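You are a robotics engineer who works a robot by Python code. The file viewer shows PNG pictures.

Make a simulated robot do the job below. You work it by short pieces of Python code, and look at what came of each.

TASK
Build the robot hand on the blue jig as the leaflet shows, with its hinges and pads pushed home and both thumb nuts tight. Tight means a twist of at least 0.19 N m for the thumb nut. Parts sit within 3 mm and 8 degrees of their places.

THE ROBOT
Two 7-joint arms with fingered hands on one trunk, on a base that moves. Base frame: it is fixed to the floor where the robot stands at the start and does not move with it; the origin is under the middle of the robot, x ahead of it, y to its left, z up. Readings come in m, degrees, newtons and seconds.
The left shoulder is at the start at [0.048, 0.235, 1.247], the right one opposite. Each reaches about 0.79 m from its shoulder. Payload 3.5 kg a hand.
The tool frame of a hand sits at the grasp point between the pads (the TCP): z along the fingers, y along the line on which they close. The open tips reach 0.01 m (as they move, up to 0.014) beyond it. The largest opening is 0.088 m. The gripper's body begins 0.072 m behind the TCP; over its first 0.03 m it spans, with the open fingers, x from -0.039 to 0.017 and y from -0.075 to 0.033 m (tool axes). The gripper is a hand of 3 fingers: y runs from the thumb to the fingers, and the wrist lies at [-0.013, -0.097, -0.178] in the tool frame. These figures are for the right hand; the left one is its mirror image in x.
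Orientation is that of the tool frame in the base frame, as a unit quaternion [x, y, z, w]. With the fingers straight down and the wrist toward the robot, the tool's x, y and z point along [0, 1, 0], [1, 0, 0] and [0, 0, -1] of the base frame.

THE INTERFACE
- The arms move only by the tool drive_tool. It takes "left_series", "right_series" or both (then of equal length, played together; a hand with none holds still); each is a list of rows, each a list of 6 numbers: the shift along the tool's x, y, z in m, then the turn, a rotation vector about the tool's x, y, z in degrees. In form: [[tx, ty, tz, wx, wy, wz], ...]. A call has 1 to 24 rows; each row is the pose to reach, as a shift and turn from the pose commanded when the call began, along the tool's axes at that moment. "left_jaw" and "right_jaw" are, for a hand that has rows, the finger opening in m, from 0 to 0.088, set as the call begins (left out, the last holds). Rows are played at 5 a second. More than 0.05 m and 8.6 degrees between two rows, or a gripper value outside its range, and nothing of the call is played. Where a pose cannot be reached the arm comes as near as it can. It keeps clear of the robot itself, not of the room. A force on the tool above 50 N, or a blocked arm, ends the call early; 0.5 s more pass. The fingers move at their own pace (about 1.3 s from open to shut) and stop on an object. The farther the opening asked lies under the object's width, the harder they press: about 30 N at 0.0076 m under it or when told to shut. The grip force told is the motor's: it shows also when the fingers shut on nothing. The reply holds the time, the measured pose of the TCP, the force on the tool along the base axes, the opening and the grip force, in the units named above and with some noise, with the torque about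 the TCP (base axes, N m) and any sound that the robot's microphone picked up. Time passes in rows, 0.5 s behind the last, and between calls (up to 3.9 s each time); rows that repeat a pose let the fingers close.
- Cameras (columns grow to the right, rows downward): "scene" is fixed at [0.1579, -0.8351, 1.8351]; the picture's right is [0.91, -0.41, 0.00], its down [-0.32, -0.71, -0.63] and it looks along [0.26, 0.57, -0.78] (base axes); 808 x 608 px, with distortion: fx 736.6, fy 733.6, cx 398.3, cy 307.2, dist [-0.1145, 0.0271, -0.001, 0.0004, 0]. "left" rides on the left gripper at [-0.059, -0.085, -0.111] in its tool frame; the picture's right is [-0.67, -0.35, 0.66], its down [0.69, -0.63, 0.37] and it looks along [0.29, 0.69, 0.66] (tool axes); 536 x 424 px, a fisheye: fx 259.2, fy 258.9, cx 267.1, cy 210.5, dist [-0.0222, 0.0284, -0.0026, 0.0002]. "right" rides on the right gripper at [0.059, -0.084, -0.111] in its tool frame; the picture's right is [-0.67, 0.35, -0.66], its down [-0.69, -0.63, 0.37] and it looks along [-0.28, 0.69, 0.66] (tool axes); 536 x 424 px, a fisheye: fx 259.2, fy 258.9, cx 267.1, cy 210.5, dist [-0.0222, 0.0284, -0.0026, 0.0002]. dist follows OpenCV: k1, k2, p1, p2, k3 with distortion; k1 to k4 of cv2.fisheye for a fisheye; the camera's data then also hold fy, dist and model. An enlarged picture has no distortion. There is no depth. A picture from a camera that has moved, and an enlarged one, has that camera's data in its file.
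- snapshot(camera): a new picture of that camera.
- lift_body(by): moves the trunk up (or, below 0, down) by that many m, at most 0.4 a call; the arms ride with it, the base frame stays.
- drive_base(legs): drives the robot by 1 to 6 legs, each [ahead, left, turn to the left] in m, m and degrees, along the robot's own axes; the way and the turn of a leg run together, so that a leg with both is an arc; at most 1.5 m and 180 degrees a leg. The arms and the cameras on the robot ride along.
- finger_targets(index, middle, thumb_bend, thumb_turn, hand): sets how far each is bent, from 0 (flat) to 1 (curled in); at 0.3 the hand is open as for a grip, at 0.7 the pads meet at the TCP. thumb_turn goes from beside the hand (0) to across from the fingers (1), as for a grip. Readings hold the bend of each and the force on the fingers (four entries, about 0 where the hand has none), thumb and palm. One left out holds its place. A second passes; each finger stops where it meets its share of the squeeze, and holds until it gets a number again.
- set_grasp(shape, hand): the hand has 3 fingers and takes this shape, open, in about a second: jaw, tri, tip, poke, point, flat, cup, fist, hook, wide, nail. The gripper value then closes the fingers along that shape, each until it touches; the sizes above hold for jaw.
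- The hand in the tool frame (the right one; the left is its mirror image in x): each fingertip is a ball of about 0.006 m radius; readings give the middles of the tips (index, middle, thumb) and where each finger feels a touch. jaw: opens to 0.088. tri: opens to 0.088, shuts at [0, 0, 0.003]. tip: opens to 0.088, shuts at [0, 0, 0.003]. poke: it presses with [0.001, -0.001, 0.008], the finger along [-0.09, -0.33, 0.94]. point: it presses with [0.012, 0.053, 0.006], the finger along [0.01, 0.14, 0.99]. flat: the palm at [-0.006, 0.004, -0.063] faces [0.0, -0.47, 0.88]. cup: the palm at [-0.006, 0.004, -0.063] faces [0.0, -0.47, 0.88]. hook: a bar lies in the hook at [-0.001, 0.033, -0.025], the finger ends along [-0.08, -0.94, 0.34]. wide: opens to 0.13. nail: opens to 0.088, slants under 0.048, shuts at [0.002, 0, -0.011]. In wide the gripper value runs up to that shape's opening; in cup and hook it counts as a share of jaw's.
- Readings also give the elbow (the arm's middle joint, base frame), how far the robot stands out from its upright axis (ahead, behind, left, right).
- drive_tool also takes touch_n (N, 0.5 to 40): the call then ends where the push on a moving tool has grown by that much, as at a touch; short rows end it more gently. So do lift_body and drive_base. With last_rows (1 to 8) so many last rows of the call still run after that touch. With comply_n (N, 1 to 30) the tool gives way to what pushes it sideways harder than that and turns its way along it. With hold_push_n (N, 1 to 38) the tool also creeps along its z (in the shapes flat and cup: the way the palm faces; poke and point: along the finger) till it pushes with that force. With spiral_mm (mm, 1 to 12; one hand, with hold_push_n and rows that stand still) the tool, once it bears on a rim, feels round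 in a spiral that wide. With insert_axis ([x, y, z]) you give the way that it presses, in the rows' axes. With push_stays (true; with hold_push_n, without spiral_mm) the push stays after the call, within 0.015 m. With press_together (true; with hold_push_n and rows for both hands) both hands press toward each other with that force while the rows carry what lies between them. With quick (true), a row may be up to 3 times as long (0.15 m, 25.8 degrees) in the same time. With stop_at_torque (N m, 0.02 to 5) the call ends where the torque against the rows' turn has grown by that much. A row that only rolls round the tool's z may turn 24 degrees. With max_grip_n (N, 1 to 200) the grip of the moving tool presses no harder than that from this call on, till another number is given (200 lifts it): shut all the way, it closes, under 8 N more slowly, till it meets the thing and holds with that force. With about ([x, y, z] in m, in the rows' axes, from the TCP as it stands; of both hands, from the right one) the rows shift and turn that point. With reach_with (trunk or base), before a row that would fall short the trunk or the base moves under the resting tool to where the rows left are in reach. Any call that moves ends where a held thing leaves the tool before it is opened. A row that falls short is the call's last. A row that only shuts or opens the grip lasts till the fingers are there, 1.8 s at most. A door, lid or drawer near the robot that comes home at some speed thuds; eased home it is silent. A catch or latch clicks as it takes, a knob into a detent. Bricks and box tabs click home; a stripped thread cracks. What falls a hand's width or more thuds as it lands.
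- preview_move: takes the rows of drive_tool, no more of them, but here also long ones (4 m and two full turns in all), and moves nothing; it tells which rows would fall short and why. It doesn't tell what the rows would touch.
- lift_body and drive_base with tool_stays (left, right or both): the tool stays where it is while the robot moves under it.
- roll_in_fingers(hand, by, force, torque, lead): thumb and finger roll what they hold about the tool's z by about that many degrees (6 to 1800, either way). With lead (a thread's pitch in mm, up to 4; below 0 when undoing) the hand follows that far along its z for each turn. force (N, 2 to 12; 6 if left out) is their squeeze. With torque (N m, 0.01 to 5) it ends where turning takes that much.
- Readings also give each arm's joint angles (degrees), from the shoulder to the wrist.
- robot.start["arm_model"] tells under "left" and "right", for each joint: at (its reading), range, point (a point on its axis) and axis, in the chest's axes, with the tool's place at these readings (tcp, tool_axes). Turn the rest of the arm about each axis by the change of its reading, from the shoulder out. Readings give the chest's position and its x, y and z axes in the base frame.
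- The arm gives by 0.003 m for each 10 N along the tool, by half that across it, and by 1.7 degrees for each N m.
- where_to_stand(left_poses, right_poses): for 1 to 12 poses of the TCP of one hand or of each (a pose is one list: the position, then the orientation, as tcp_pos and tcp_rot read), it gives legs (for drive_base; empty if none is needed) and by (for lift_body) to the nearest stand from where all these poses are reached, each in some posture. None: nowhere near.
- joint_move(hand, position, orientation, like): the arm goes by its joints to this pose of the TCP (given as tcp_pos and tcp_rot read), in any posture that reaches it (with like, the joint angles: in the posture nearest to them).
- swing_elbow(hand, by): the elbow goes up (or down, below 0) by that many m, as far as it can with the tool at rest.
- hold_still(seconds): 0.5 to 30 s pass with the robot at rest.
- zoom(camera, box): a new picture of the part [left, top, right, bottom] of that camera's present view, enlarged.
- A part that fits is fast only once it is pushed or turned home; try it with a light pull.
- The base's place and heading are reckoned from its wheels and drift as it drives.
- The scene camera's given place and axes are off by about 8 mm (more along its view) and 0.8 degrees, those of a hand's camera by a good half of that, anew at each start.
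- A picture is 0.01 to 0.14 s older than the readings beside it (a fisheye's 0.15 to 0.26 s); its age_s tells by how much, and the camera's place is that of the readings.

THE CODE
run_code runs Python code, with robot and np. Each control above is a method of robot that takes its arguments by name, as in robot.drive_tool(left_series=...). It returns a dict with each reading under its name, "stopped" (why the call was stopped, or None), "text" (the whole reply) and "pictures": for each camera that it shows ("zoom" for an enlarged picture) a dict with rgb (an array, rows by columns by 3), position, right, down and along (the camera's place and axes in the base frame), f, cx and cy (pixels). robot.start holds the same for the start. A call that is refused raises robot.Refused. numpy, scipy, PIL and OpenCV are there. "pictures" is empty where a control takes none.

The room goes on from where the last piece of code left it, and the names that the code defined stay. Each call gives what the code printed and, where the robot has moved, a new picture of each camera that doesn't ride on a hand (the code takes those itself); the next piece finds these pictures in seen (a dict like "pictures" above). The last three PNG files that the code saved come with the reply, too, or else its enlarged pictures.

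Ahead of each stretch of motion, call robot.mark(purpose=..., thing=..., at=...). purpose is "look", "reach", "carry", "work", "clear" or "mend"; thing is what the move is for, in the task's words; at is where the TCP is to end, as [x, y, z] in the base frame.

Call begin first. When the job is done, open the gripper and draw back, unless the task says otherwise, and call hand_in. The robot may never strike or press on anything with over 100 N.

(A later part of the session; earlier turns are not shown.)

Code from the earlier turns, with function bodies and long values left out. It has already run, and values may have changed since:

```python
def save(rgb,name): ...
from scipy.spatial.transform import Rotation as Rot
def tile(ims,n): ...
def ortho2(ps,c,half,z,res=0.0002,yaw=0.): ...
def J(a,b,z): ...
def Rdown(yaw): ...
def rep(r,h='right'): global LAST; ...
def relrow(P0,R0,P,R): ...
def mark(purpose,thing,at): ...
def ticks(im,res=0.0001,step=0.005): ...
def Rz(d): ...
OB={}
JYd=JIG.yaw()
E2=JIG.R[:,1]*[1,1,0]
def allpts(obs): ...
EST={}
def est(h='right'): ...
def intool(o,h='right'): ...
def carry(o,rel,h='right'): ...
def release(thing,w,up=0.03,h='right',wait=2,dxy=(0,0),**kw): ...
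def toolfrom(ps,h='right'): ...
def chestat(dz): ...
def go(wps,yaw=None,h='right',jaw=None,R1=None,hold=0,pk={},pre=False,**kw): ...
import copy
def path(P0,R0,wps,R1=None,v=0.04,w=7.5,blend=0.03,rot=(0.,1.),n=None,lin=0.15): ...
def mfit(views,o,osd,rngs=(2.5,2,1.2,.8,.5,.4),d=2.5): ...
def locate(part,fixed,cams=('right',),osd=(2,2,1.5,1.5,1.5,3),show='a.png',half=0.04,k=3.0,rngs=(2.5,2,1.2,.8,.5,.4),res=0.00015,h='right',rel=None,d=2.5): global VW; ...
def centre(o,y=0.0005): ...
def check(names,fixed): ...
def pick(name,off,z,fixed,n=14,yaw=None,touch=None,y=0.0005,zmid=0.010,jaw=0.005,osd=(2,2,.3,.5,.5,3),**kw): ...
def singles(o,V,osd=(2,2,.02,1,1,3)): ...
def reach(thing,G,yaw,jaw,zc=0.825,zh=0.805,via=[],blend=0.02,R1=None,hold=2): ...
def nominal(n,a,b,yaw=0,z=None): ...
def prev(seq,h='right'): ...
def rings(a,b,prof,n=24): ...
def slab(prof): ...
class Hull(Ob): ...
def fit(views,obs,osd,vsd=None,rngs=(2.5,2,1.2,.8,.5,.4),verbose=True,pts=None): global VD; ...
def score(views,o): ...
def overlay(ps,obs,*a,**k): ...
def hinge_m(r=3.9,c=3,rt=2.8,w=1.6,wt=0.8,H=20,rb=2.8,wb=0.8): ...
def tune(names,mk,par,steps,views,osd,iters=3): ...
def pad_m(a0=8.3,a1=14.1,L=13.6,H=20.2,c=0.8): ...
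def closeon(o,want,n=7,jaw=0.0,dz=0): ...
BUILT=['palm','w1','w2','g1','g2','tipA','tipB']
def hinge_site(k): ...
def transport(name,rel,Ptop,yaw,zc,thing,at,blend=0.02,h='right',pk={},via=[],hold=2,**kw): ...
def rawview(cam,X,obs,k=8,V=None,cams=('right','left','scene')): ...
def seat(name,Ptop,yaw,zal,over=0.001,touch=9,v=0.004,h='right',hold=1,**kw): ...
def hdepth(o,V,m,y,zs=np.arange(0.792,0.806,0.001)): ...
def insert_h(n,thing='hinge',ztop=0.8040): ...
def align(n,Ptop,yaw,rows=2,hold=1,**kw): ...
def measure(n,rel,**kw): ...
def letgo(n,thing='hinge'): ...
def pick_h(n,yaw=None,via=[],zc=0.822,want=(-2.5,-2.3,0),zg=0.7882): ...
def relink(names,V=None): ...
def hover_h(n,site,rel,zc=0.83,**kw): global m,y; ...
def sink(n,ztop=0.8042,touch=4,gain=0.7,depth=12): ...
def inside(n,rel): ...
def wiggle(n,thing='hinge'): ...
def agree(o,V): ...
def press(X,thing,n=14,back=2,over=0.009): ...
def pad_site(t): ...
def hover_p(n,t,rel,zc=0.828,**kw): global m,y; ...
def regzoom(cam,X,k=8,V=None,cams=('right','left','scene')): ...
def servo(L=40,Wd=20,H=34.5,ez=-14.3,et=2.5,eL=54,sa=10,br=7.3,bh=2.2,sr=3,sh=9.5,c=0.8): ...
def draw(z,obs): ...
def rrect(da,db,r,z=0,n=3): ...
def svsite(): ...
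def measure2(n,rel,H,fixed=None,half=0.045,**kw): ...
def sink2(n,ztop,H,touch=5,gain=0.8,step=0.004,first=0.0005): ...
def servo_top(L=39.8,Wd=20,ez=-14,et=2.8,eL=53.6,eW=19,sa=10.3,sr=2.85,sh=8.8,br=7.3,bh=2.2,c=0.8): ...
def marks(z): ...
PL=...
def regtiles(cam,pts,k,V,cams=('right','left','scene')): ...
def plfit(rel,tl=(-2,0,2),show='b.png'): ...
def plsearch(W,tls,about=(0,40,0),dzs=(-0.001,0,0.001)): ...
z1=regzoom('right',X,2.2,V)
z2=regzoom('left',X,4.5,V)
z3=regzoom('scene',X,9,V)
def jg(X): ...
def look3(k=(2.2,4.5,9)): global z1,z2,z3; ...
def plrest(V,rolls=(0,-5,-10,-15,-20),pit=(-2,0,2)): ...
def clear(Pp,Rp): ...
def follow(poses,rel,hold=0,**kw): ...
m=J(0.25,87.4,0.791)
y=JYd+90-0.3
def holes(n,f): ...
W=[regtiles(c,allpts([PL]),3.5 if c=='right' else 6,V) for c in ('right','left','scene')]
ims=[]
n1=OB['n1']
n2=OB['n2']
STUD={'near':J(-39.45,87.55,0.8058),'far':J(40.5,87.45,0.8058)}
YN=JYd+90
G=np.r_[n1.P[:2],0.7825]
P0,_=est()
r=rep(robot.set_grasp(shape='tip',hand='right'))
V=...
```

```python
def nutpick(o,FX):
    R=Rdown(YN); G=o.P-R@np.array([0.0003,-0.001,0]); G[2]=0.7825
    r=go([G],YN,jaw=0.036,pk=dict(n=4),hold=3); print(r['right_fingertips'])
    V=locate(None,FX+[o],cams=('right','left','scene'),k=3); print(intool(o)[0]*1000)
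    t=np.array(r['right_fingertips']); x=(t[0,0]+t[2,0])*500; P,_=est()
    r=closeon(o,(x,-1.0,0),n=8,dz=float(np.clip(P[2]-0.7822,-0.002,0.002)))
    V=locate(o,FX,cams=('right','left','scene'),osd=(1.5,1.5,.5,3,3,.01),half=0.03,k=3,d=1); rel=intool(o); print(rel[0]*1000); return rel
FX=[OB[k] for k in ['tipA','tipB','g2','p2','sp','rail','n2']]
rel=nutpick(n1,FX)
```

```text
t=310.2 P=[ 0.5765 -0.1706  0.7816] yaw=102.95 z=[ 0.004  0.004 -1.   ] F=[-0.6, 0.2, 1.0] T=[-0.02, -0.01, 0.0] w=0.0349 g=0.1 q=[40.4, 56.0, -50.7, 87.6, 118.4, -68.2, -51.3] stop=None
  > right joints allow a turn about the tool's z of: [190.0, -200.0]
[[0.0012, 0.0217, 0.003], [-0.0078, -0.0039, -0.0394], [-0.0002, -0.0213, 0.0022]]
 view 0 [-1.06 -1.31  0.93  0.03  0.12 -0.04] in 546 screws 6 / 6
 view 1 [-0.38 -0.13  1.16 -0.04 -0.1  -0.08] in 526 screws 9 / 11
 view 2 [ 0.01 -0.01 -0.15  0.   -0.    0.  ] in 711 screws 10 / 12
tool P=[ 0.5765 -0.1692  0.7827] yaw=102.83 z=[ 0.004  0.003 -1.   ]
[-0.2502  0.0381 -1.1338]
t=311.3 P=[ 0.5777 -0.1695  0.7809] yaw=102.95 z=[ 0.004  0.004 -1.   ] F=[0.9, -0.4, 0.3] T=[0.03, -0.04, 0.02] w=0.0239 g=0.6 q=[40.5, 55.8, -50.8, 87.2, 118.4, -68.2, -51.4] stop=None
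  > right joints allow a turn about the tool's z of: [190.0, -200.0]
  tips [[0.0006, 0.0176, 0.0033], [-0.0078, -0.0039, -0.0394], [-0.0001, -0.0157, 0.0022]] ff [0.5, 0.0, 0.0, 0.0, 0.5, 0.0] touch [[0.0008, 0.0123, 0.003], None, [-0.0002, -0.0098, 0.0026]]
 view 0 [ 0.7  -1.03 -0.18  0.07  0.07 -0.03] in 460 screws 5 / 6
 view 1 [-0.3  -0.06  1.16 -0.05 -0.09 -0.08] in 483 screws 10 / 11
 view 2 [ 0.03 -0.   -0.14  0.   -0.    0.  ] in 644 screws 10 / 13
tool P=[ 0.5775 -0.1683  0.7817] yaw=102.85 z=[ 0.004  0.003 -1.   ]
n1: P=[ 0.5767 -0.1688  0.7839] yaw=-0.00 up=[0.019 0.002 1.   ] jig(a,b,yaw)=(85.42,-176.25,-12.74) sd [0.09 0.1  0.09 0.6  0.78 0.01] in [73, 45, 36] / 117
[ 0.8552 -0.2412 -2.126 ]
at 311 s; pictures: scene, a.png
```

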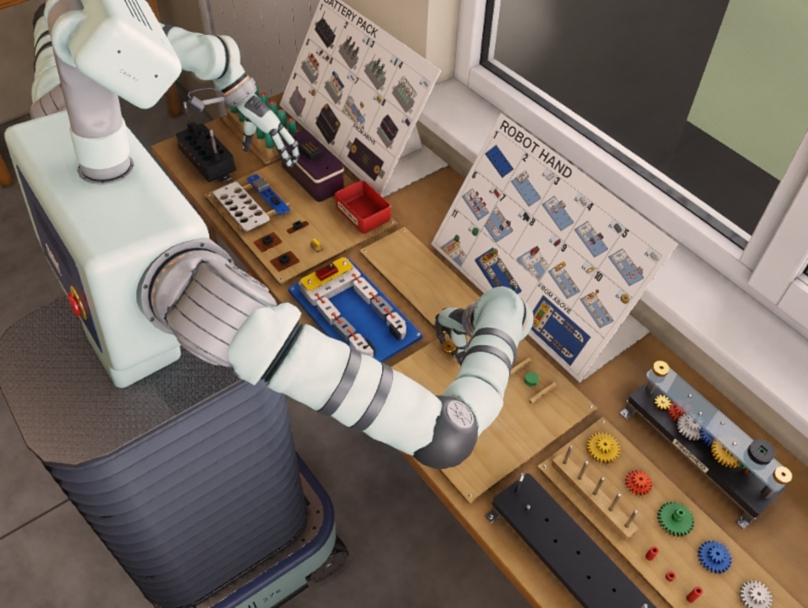

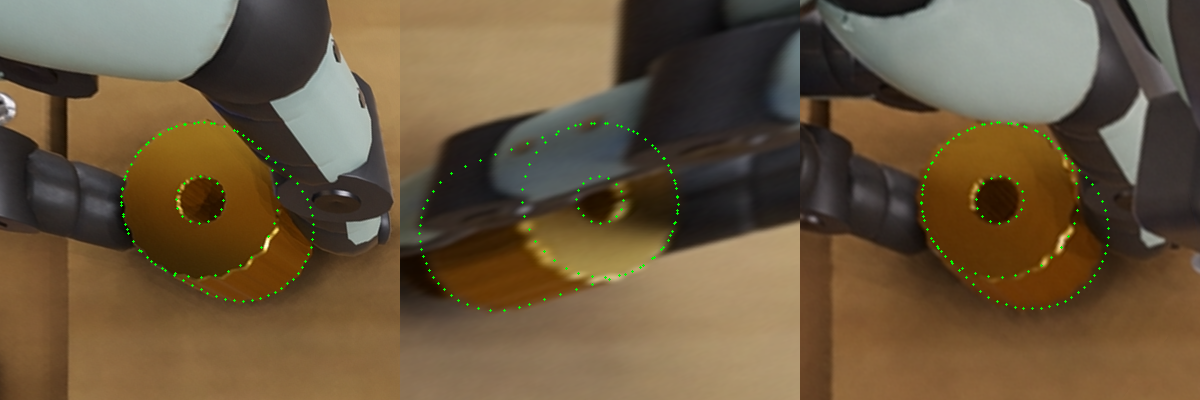

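```python
E0=EST['right']; r=rep(robot.hold_still(seconds=0.5)); EST['right']=E0; print(r['right_fingertips'],r['right_finger forces'],r['right_touch'])
assert r['right_grip_force']>5
V=locate(n1,FX,cams=('right','left','scene'),osd=(1.5,1.5,.5,3,3,.01),half=0.03,k=3,d=1); rel=intool(n1); print(rel[0]*1000)
m=STUD['far']; y=n1.yaw()
r=transport('n1',rel,np.r_[m[:2],0.8258],y,0.834,'thumb nut',np.r_[m[:2],0.8105],hold=3); print(r['right_fingertips'],r['right_finger forces'],r['right_touch'])
BP=BUILT+['plate']
e=measure2('n1',rel,14,fixed=BP,half=0.03,osd=(1.5,1.5,1,4,4,.01),res=0.00012)
```

```text
t=311.8 P=[ 0.5777 -0.1695  0.7808] yaw=102.95 z=[ 0.004  0.002 -1.   ] F=[-0.6, -0.7, 0.2] T=[0.0, 0.04, 0.01] w=0.0221 g=7.4 q=[40.5, 55.8, -50.8, 87.2, 118.4, -68.2, -51.4] stop=None
[[0.0004, 0.0172, 0.0032], [-0.0087, -0.0041, -0.0419], [-0.0005, -0.0141, 0.0017]] [5.1, 0.0, 0.1, 0.1, 5.1, 0.0] [[0.0012, 0.0132, 0.0038], None, [-0.0008, -0.0089, 0.0023]]
 view 0 [ 0.58 -1.14 -0.02  0.08  0.06 -0.02] in 462 screws 5 / 6
 view 1 [-0.34 -0.21  1.02 -0.05 -0.1  -0.08] in 490 screws 10 / 11
 view 2 [ 0.02 -0.02 -0.16  0.   -0.    0.  ] in 647 screws 10 / 13
tool P=[ 0.5774 -0.1683  0.7819] yaw=102.85 z=[ 0.004  0.003 -1.   ]
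n1: P=[ 0.5766 -0.1674  0.7837] yaw=-0.01 up=[0.026 0.007 1.   ] jig(a,b,yaw)=(85.64,-174.90,-12.74) sd [0.08 0.1  0.09 0.61 0.77 0.01] in [67, 38, 60] / 117
[ 0.6187  1.0851 -1.8148]
t=314.9 P=[0.4774 0.0789 0.8236] yaw=102.95 z=[ 0.03   0.005 -1.   ] F=[0.2, 0.3, -0.4] T=[0.02, -0.02, 0.03] w=0.0208 g=8.0 q=[56.5, 29.8, -65.0, 97.0, 85.9, -63.4, -4.8] stop=None
  > right joints allow a turn about the tool's z of: [110.0, -230.0]
[[0.0002, 0.0162, 0.0024], [-0.0068, -0.0028, -0.0475], [-0.0005, -0.0141, 0.0017]] [6.6, 0.1, 0.1, 0.0, 6.6, 0.0] [[-0.0005, 0.0125, 0.0028], None, [-0.0002, -0.0097, 0.0023]]
 view 0 [-0.83 -1.52  1.85 -0.05 -0.01 -0.05] in 974 screws 4 / 5
 view 1 [ 1.21 -0.58 -0.34 -0.09  0.   -0.05] in 1127 screws 9 / 11
 view 2 [-0.05 -0.02 -0.02 -0.   -0.    0.  ] in 700 screws 8 / 13
tool P=[0.4765 0.0783 0.8244] yaw=102.91 z=[ 0.029  0.004 -1.   ]
n1: P=[0.4757 0.0793 0.8263] yaw=0.04 up=[-0.012 -0.024  1.   ] jig(a,b,yaw)=(41.60,88.01,-12.70) sd [0.1  0.1  0.11 0.75 0.86 0.01] in [69, 42, 19] / 116
per view da,db,score [[0.01, 0.01, 64.87], [0.15, 0.14, 39.15], [-0.25, 0.1, 23.32]]
bottom off by a,b 1.33 0.85 yaw 0.05 z 0.8123
at 315 s; pictures: scene, a.png, b.png
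```

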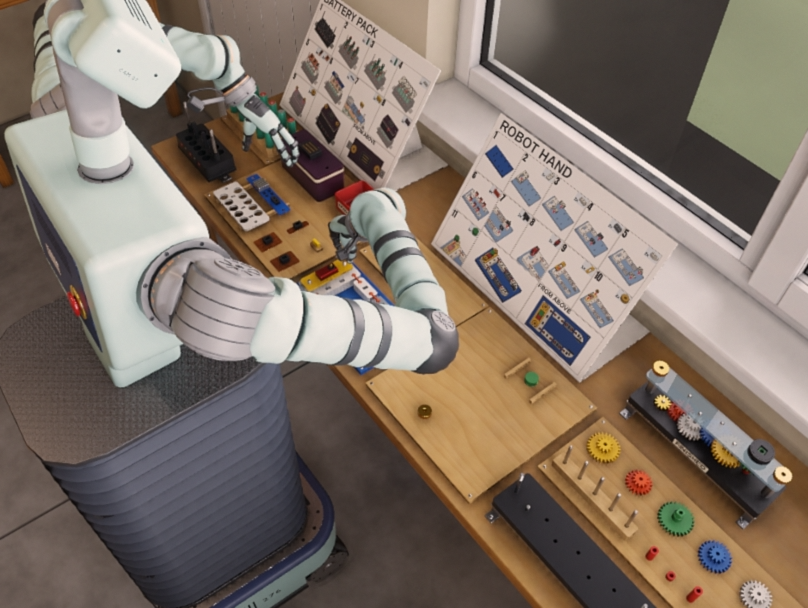

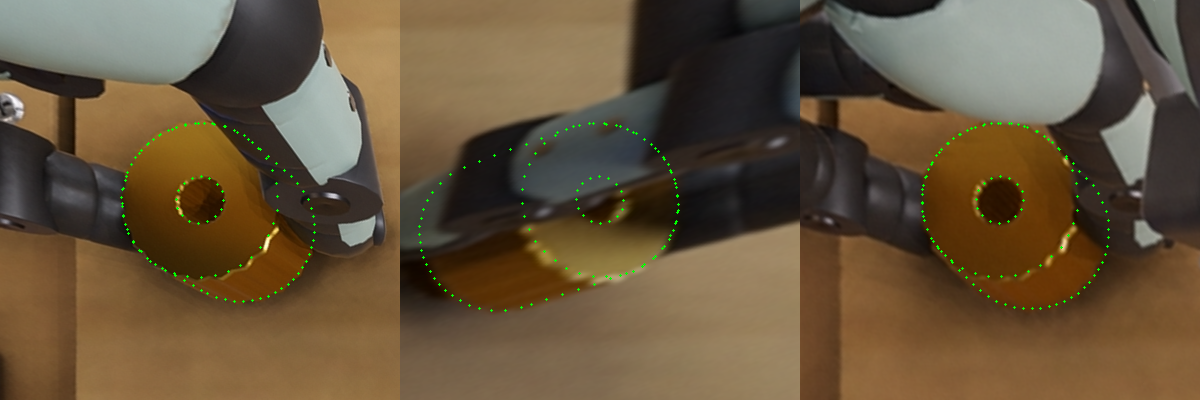

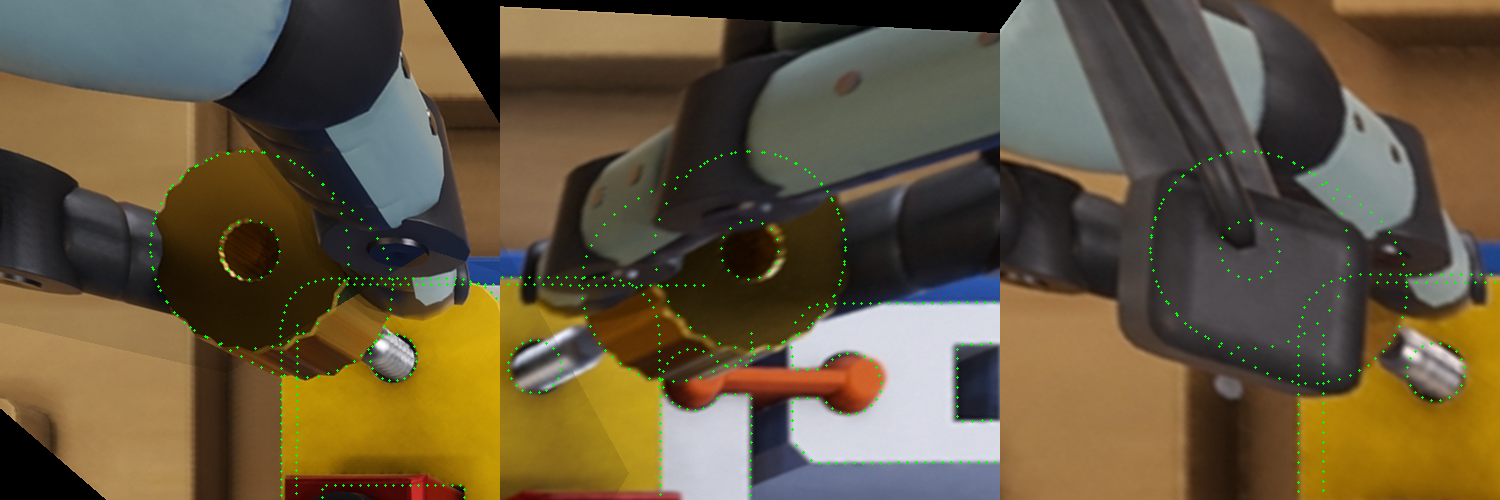

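```python
def nutalign(o,ztop,rows=2,hold=3,**kw):
    rel=intool(o); R=Rdown(YN); c=rel[0]+rel[1]@np.array([0,0,-0.006]); Pt=np.r_[m[:2],ztop-0.006]-R@c
    r=go([Pt],R1=R,pk=dict(n=rows,lin=1),hold=hold,**kw); carry(o,rel); return rel
rel=nutalign(n1,0.8218)
e=measure2('n1',rel,14,fixed=BP,half=0.03,osd=(1.5,1.5,1,2,2,.01),res=0.00012); print(jg(n1.w((0,0,-5)))-jg(m))
```

```text
t=316.0 P=[0.476  0.0763 0.8194] yaw=102.38 z=[ 0.001  0.006 -1.   ] F=[-0.6, 0.1, 0.6] T=[0.02, 0.02, 0.03] w=0.0208 g=7.9 q=[56.1, 29.7, -64.9, 96.0, 87.2, -63.1, -5.5] stop=None
  > right joints allow a turn about the tool's z of: [110.0, -230.0]
 view 0 [-1.33 -1.48  1.55 -0.03  0.04 -0.02] in 899 screws 4 / 5
 view 1 [ 0.8  -0.46 -0.27 -0.07 -0.02 -0.02] in 1235 screws 7 / 11
 view 2 [-0.03  0.05 -0.02 -0.   -0.    0.  ] in 711 screws 8 / 11
tool P=[0.4755 0.0772 0.8203] yaw=102.40 z=[ 0.002  0.004 -1.   ]
n1: P=[0.4747 0.0783 0.8221] yaw=-0.47 up=[ 0.024 -0.019  1.   ] jig(a,b,yaw)=(40.45,87.18,-13.21) sd [0.09 0.1  0.11 0.69 0.76 0.01] in [60, 41, 36] / 116
per view da,db,score [[-0.02, -0.0, 58.63], [0.13, 0.02, 38.71], [-0.07, 0.45, 26.84]]
bottom off by a,b -0.32 0.06 yaw -0.46 z 0.8081
[-0.1 -0.1 11.3]
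at 316 s; pictures: scene, b.png
```

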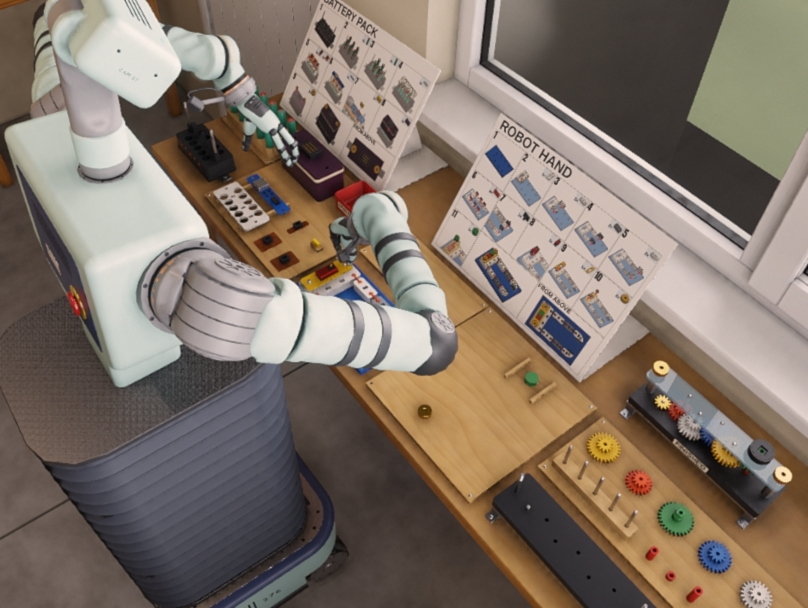

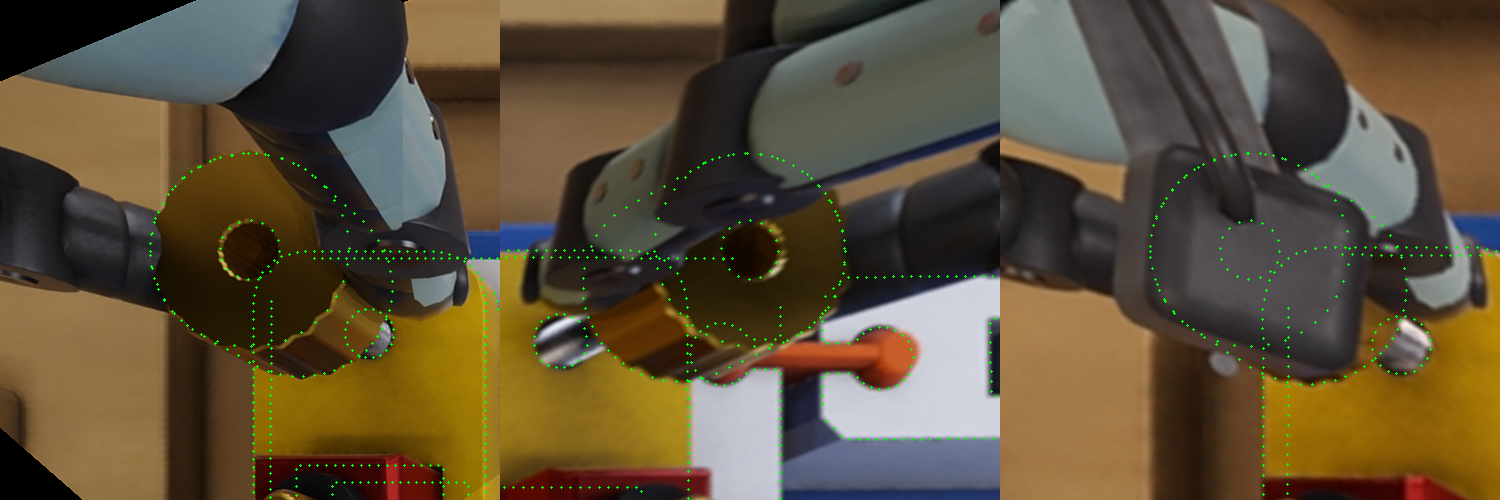

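```python
rel=intool(n1); P,R=est()
rows=[relrow(P,R,P-[0,0,z],R) for z in (0.0015,0.003,0.0045,0.006,0.0075,0.009,0.0105)]
r=rep(robot.drive_tool(right_series=rows,touch_n=3)); EST['right']=None; print(r['right_fingertips'],r['right_finger forces'],r['right_touch'],r.get('sound'))
e=measure2('n1',rel,14,fixed=BP,half=0.03,osd=(1.5,1.5,1.5,2,2,.01),res=0.00012)
```

```text
t=317.8 P=[0.4759 0.0784 0.8126] yaw=102.38 z=[ 0.001  0.006 -1.   ] F=[-0.1, -0.2, 0.0] T=[0.01, -0.03, 0.02] w=0.0213 g=8.3 q=[55.5, 29.1, -65.1, 95.0, 86.8, -62.5, -6.5] stop=stopped in row 7 (right hand): the force on the tool changed by as much as was asked; the commanded pose now lies on the row's line, as far along as the tool got
  > right joints allow a turn about the tool's z of: [110.0, -220.0]
  > stopped in row 7 (right hand): the force on the tool changed by as much as was asked; the commanded pose now lies on the row's line, as far along as the tool got
[[0.0002, 0.0162, 0.0024], [-0.0068, -0.0028, -0.0475], [-0.0005, -0.0141, 0.0017]] [6.9, 0.0, 0.0, 0.0, 6.9, 0.0] [[0.0018, 0.0133, 0.0039], None, [0.0003, -0.0101, 0.0012]] None
 view 0 [-1.3  -1.67  1.46 -0.02 -0.08 -0.05] in 958 screws 3 / 6
 view 1 [ 0.88 -0.42 -0.33 -0.05 -0.   -0.02] in 1196 screws 9 / 11
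 view 2 [ 0.01  0.03 -0.08 -0.   -0.    0.  ] in 734 screws 9 / 11
tool P=[0.4756 0.0782 0.8133] yaw=102.39 z=[ 0.002  0.004 -1.   ]
n1: P=[0.4746 0.079  0.8156] yaw=-0.47 up=[ 0.04  -0.025  0.999] jig(a,b,yaw)=(40.53,87.96,-13.21) sd [0.08 0.09 0.1  0.66 0.71 0.01] in [65, 45, 35] / 116
per view da,db,score [[-0.04, -0.01, 62.38], [0.06, -0.01, 41.07], [0.04, -0.01, 34.39]]
bottom off by a,b -0.44 0.97 yaw -0.46 z 0.8016
at 318 s; pictures: scene, b.png
```

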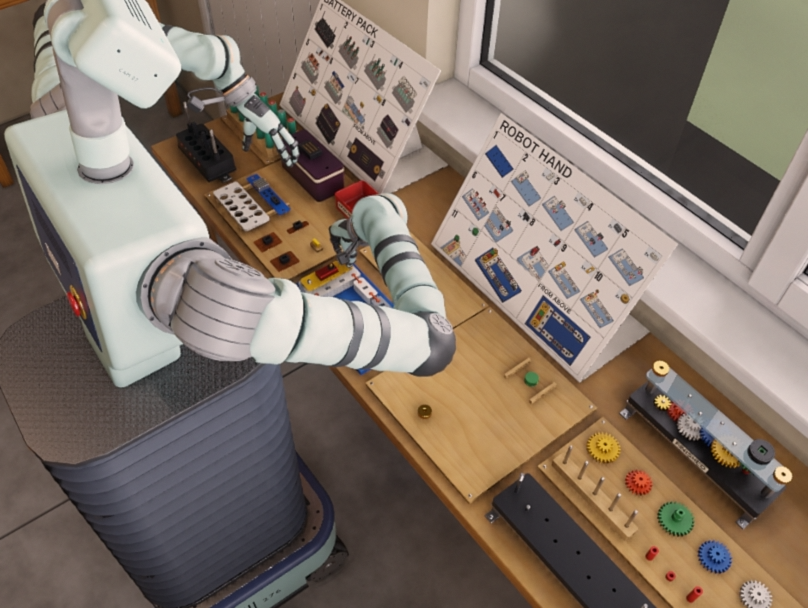

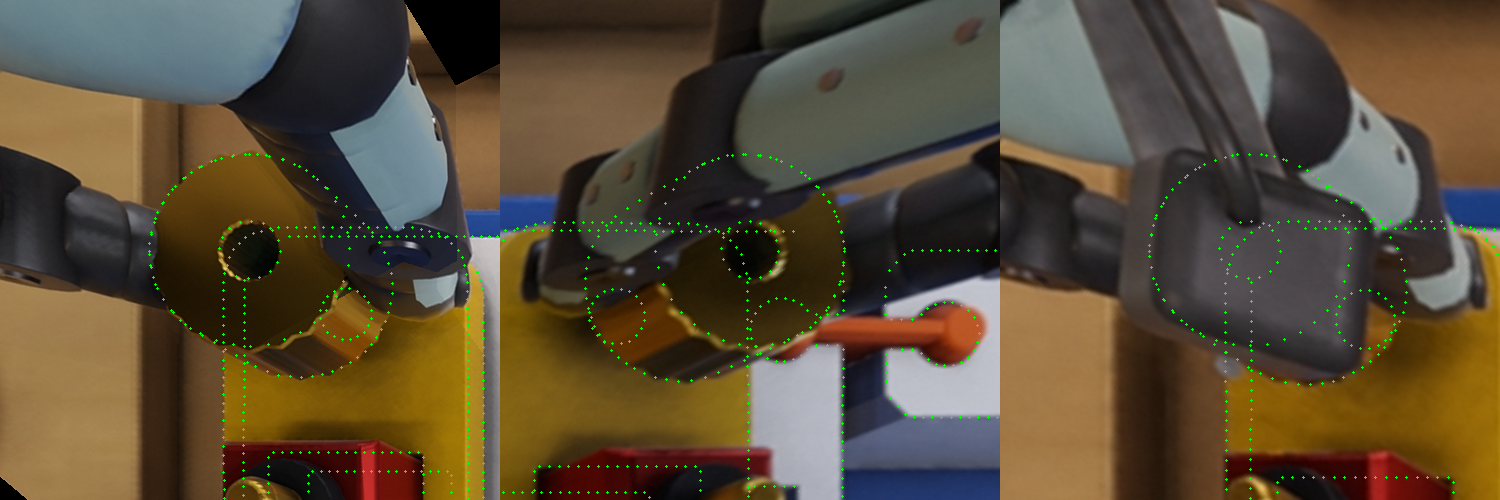

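```python
mark('work','thumb nut',np.r_[m[:2],0.810])
r=robot.roll_in_fingers(hand='right',by=360,force=6,torque=0.08,lead=1.0); rep(r); EST['right']=None
print([l for l in r['text'].split('\n') if not l.startswith(('left_','right_tcp','right_joint'))])
def nutz(o):
    o.R=Rz(0); V=locate(o,[OB[k] for k in BP],cams=('right','left','scene'),osd=(.7,.7,1.5,1,1,.01),half=0.03,d=0.7,res=0.00012,k=4,show='b.png'); print('gap to plate',round((o.P[2]-0.014-0.7982)*1000,2),'in tool',intool(o)[0]*1000); return V
n1.P[2]-=0.0008; V=nutz(n1)
```

```text
t=338.3 P=[0.4755 0.0768 0.8117] yaw=102.38 z=[ 0.001  0.006 -1.   ] F=[-0.8, 1.5, -0.6] T=[0.0, -0.03, 0.02] w=0.0238 g=0.0 q=[55.4, 29.2, -65.1, 94.9, 86.7, -62.4, -6.6] stop=None
  > fingers rolled: 363.0
  > strokes: 10
['time: 338.3', 'right_wrist_force: [-0.8, 1.5, -0.6]', 'right_wrist_torque: [0.0, -0.03, 0.02]', 'right_width: 0.0238', 'right_grip_force: 0.0', 'right_shape: tip', 'right_bend: [0.58, 0.95, 0.64, 1.0]', 'right_finger forces: [0.0, 0.0, 0.1, 0.0, 0.0, 0.1]', 'right_fingertips: [[0.0071, 0.0185, 0.0028], [-0.0068, -0.0037, -0.0425], [-0.0069, -0.0173, 0.0026]]', 'right_elbow: [0.4531, -0.2979, 1.0145]', 'trunk travel left (down, up): [-0.256, 0.199]', 'robot x, y, heading: [0.0967, -0.0497, 12.5]', 'stands out: [0.466, 0.263, 0.6, 0.383]', 'chest position: [0.0984, -0.0471, 1.1797]', 'chest axes: [[0.9706, 0.2151, -0.1079], [-0.2165, 0.9763, -0.0011], [0.1051, 0.0245, 0.9942]]', 'fingers rolled: 363.0', 'strokes: 10']
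 view 0 [ 0.16 -1.76 -0.09 -0.03  0.07 -0.16] in 894 screws 3 / 6
 view 1 [ 1.12 -0.71 -0.02 -0.04  0.01 -0.03] in 1146 screws 9 / 11
 view 2 [-0.    0.13 -0.15 -0.   -0.    0.  ] in 667 screws 8 / 12
tool P=[0.476  0.0774 0.8122] yaw=102.40 z=[ 0.002  0.004 -1.   ]
n1: P=[0.4747 0.0782 0.8145] yaw=-0.00 up=[0.004 0.004 1.   ] jig(a,b,yaw)=(40.38,87.17,-12.74) sd [0.08 0.1  0.11 0.59 0.67 0.01] in [81, 36, 34] / 116
gap to plate 2.31 in tool [ 1.0823  1.0801 -2.297 ]
at 338 s; pictures: scene, b.png
```

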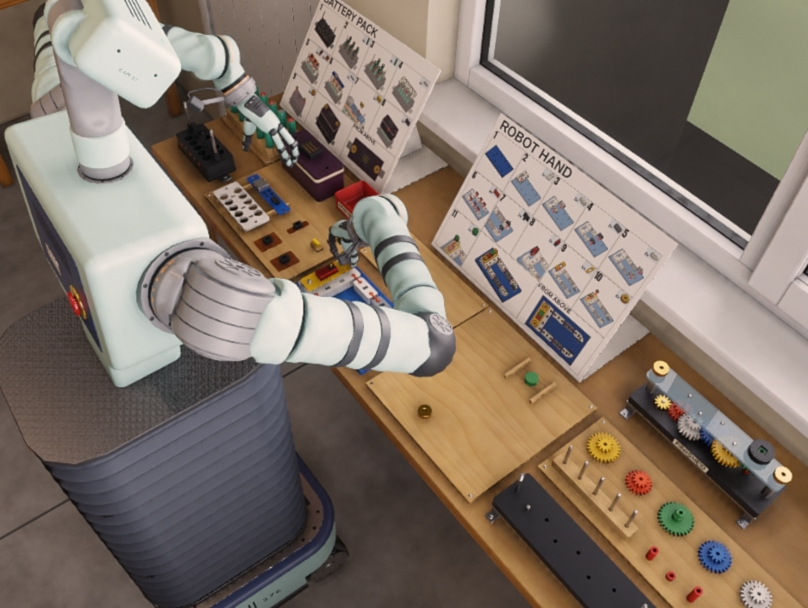

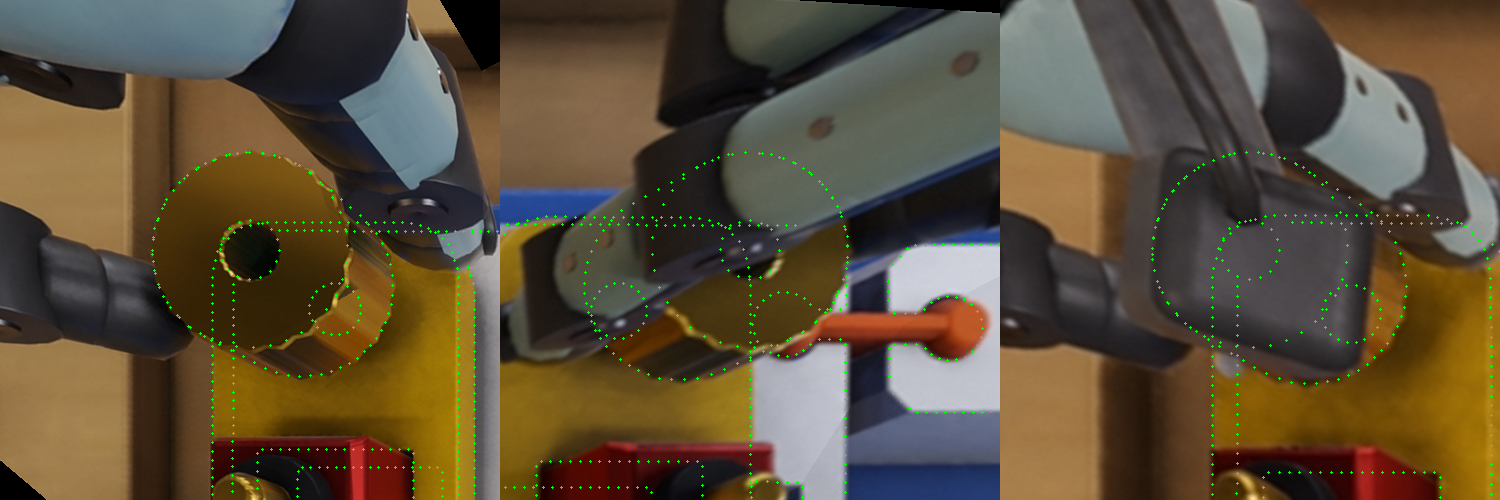

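```python
def roll(by,torque,force=6,lead=1.0):
    r=robot.roll_in_fingers(hand='right',by=by,force=force,torque=torque,lead=lead); rep(r); EST['right']=None; print(r['right_fingertips'],r.get('sound')); return r
r=roll(720,0.06)
n1.P[2]-=0.002; V=nutz(n1); c=copy.copy(PL); fit(V,[c],[(.5,.5,1,1,2,1)],rngs=(1.2,.8,.5,.4)); print(jg(c.w((0,40,0))),jg(c.w((0,-40,0))))
```

```text
t=380.2 P=[0.4772 0.0772 0.8087] yaw=102.38 z=[ 0.001  0.006 -1.   ] F=[-0.5, -0.1, -0.5] T=[0.01, 0.02, 0.0] w=0.0205 g=0.1 q=[55.2, 29.0, -65.2, 94.6, 86.5, -62.1, -7.0] stop=None
  > fingers rolled: 725.0
  > strokes: 20
[[0.008, 0.02, 0.0031], [-0.0059, -0.0017, -0.0431], [-0.0077, -0.0145, 0.0031]] None
 view 0 [ 0.25 -1.93  1.52  0.04  0.08 -0.1 ] in 709 screws 4 / 6
 view 1 [ 0.95 -0.7  -0.04 -0.04 -0.01 -0.03] in 1007 screws 9 / 10
 view 2 [-0.01  0.01  0.03 -0.    0.    0.  ] in 486 screws 8 / 11
tool P=[0.4758 0.0776 0.8097] yaw=102.40 z=[ 0.002  0.006 -1.   ]
n1: P=[0.4747 0.0782 0.8119] yaw=0.00 up=[-0.     0.001  1.   ] jig(a,b,yaw)=(40.37,87.14,-12.73) sd [0.08 0.09 0.09 0.55 0.62 0.01] in [84, 49, 35] / 116
gap to plate -0.28 in tool [ 0.9667  0.8675 -2.19  ]
plate: P=[0.4358 0.0701 0.7989] yaw=102.71 up=[0.006 0.002 1.   ] jig(a,b,yaw)=(0.72,87.80,89.97) sd [0.06 0.06 0.08 0.25 0.13 0.1 ] in [146, 93, 98] / 578
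[-39.3  87.8 799.2] [ 40.7  87.8 798.7]
at 380 s; pictures: scene, b.png
```

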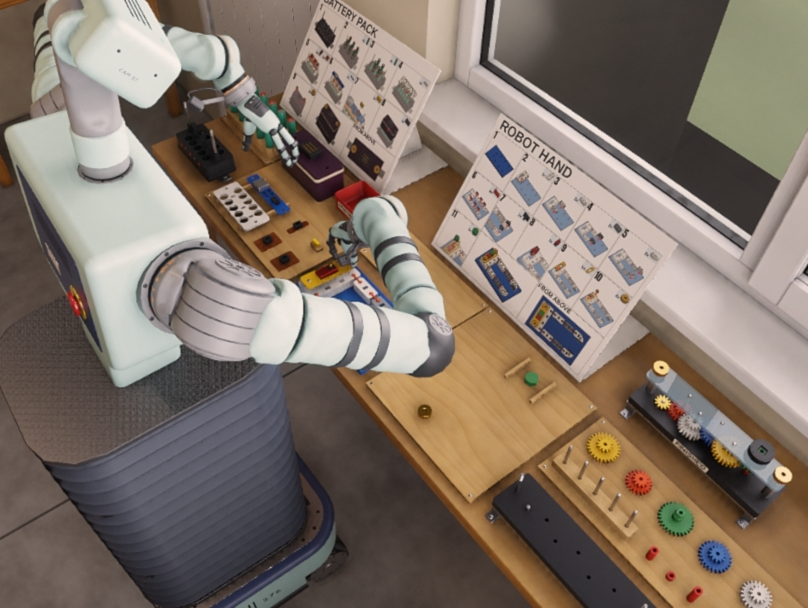

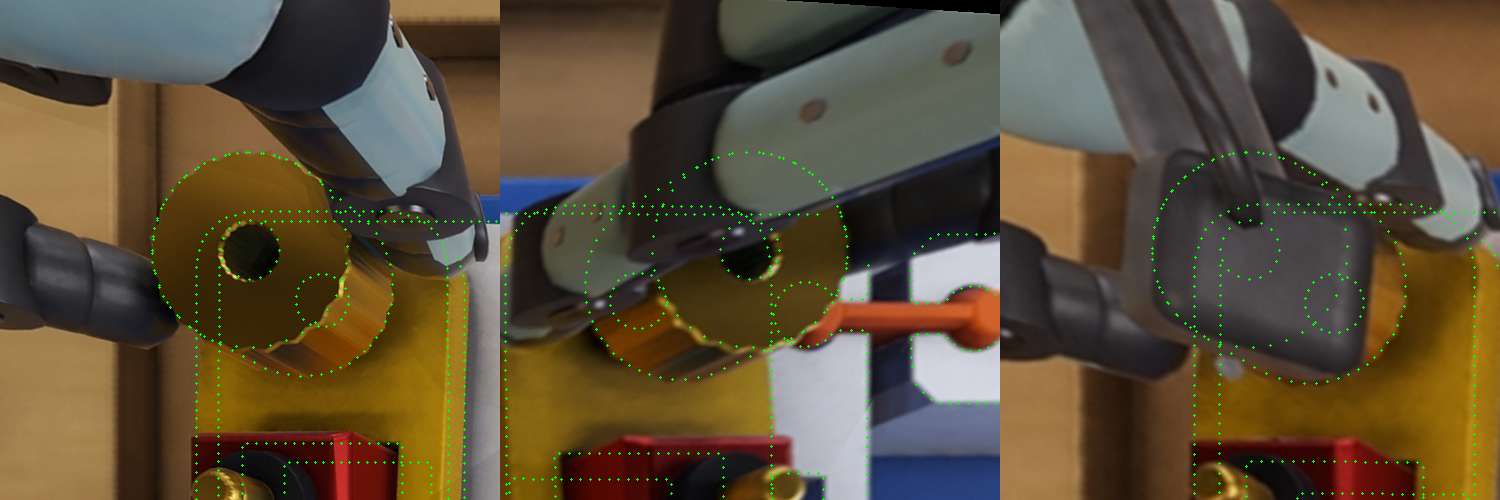

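```python
def platefit(V,tls=(-3,-2,-1,0,1,2,3)):
    W=[regtiles(c,allpts([PL]),3.5 if c=='right' else 6,V) for c in ('right','left','scene')]; best=None
    for t in tls:
        c=copy.copy(PL); c.R=Rz(PL.yaw())@Rot.from_rotvec([np.radians(t),0,0]).as_matrix(); c.P=np.r_[PL.P[:2],0.7982+0.027*abs(np.radians(t))]; fit(W,[c],[(.7,.7,.7,1,1,1)],verbose=False,rngs=(1.2,.8,.5)); s=score(W,c)
        if best is None or s>best[0]: best=(s,c)
    PL.P,PL.R=best[1].P,best[1].R; fit(W,[PL],[(.5,.5,.5,1,1,1)],rngs=(.6,.4)); print('hole tops near, far',jg(PL.w((0,40,0))),jg(PL.w((0,-40,0))))
    save(tile([overlay(v,[PL,n1],PL.P,0.06,0.7982,res=0.0002) for v in W],3),'c.png'); return W
W=platefit(V)
```

```text
plate: P=[0.4359 0.0701 0.8004] yaw=102.90 up=[0.079 0.016 0.997] jig(a,b,yaw)=(0.76,87.76,90.16) sd [0.04 0.03 0.04 0.15 0.08 0.06] in [331, 289, 236] / 578
hole tops near, far [-39.1  87.6 803.6] [ 40.6  87.9 797.2]
at 380 s; pictures: c.png
```

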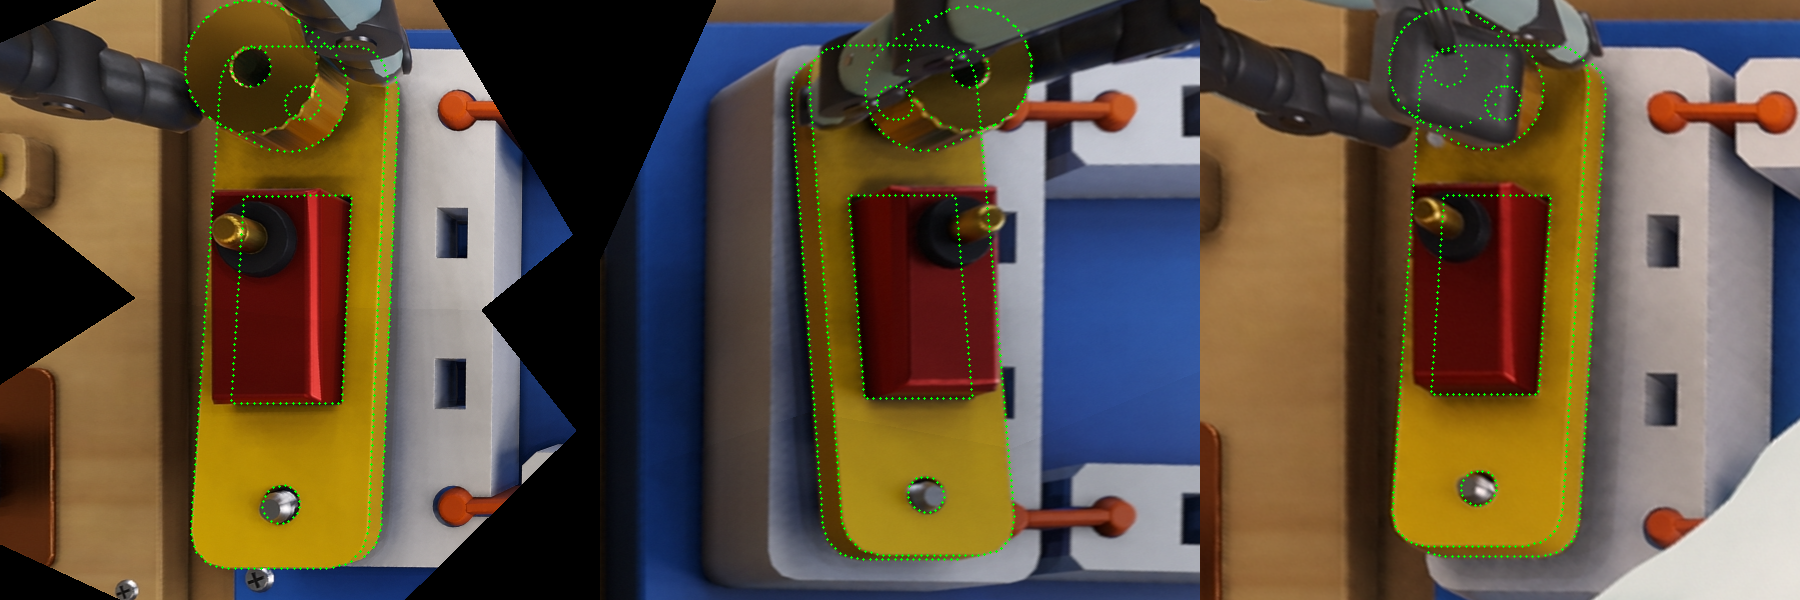

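```python
mark('mend','thumb nut',np.r_[m[:2],0.810])
r=robot.roll_in_fingers(hand='right',by=-140,force=6,lead=-1.0); rep(r); EST['right']=None
n1.P[2]+=0.0005; V=nutz(n1); W=platefit(V,tls=(-1,0,1,2,3,4.5))
```

```text
t=391.6 P=[0.474  0.079  0.8106] yaw=-117.57 z=[-0.006  0.001 -1.   ] F=[0.4, 0.2, 0.2] T=[-0.04, 0.01, 0.01] w=0.0235 g=0.1 q=[77.4, -5.6, -77.0, 44.0, 138.4, -144.6, -106.3] stop=None
  > fingers rolled: -140.0
  > strokes: 2
 view 0 [ 2.33 -0.76  0.33  0.01  0.01 -0.17] in 844 screws 6 / 7
 view 1 [ 0.82 -0.55  0.04 -0.02 -0.03 -0.05] in 864 screws 7 / 10
 view 2 [ 0.09  0.05 -0.1   0.    0.   -0.  ] in 906 screws 12 / 13
tool P=[0.4742 0.0789 0.8111] yaw=-117.58 z=[-0.005 -0.    -1.   ]
n1: P=[0.4742 0.0781 0.8123] yaw=0.00 up=[ 0.005 -0.004  1.   ] jig(a,b,yaw)=(39.89,87.16,-12.73) sd [0.08 0.09 0.1  0.63 0.55 0.01] in [84, 63, 10] / 116
gap to plate 0.1 in tool [ 0.3126  0.6957 -1.2242]
plate: P=[0.4349 0.0692 0.799 ] yaw=102.17 up=[0.023 0.005 1.   ] jig(a,b,yaw)=(-0.38,87.15,89.44) sd [0.06 0.05 0.06 0.21 0.13 0.1 ] in [97, 240, 86] / 578
hole tops near, far [-40.4  87.5 799.9] [ 39.6  86.8 798.1]
at 392 s; pictures: scene, b.png, c.png
```

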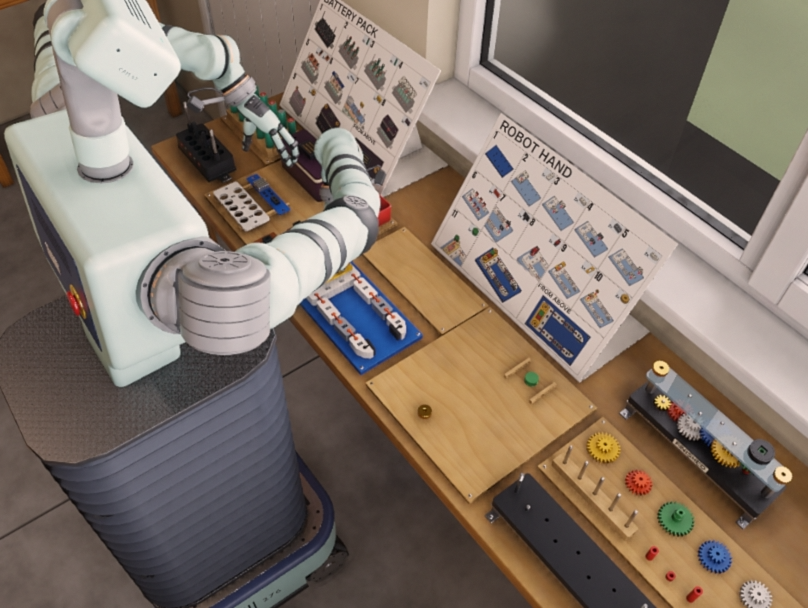

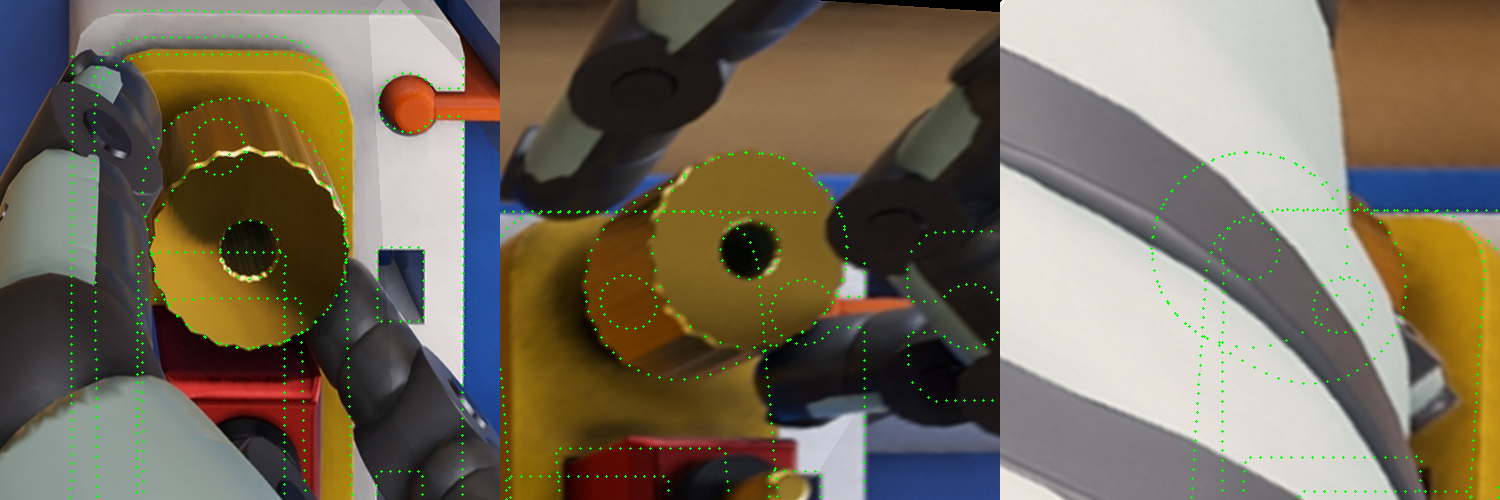

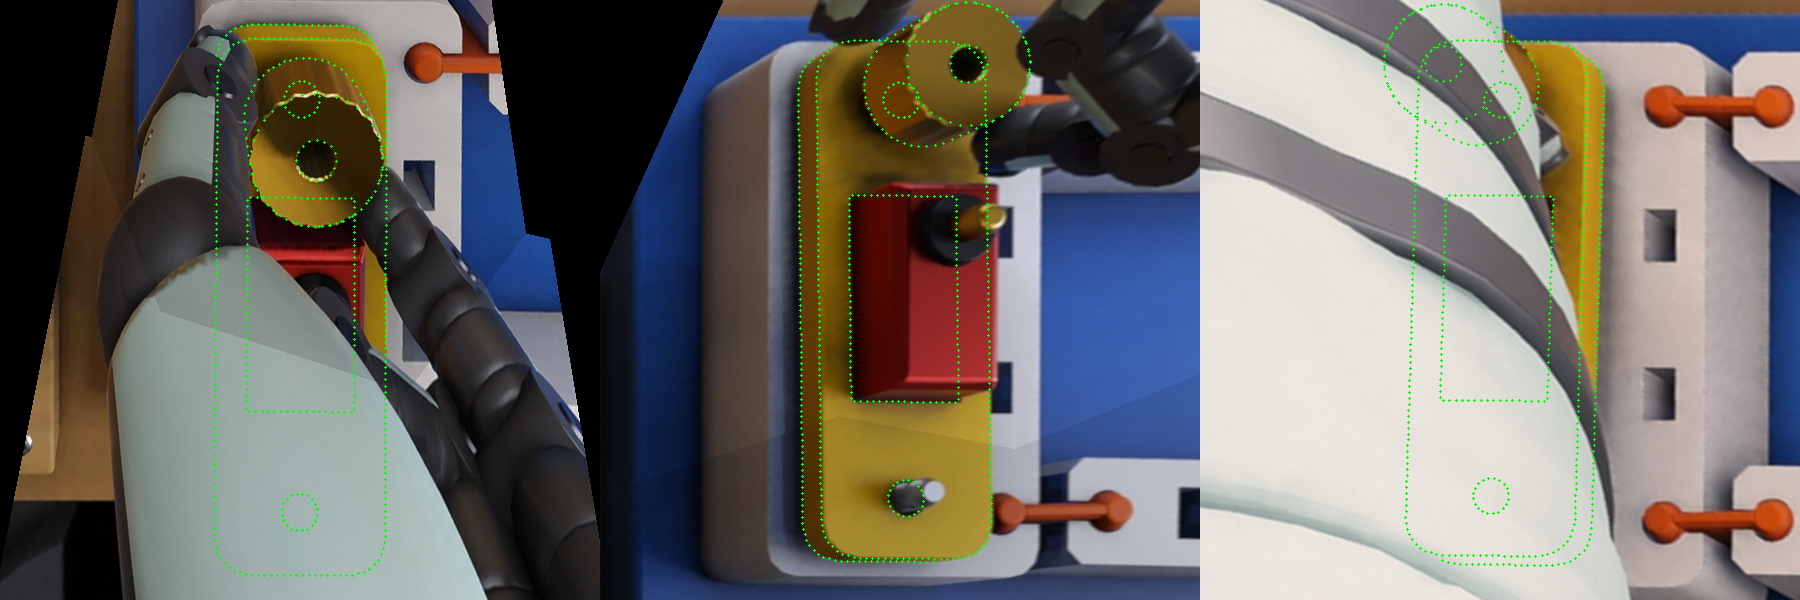

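```python
P,R=est(); Rn=Rdown(YN); up=0.018
rows=[relrow(P,R,P+[0,0,z],R) for z in (0.002,0.009,up)]
ang=np.array([5,14,26,40,55,70,85,100,114,126,135,139.7])
rows+=[[rows[2][0],rows[2][1],rows[2][2],0,0,float(a)] for a in ang]; rows+=[rows[-1]]*2
print(robot.preview_move(right_series=rows)['text'])
```

```text
every row is in reach
right fingertips at the last pose, as now bent (base frame): [[0.472, 0.098, 0.824], [0.485, 0.077, 0.868], [0.481, 0.061, 0.825]]
at 392 s; pictures: scene
```

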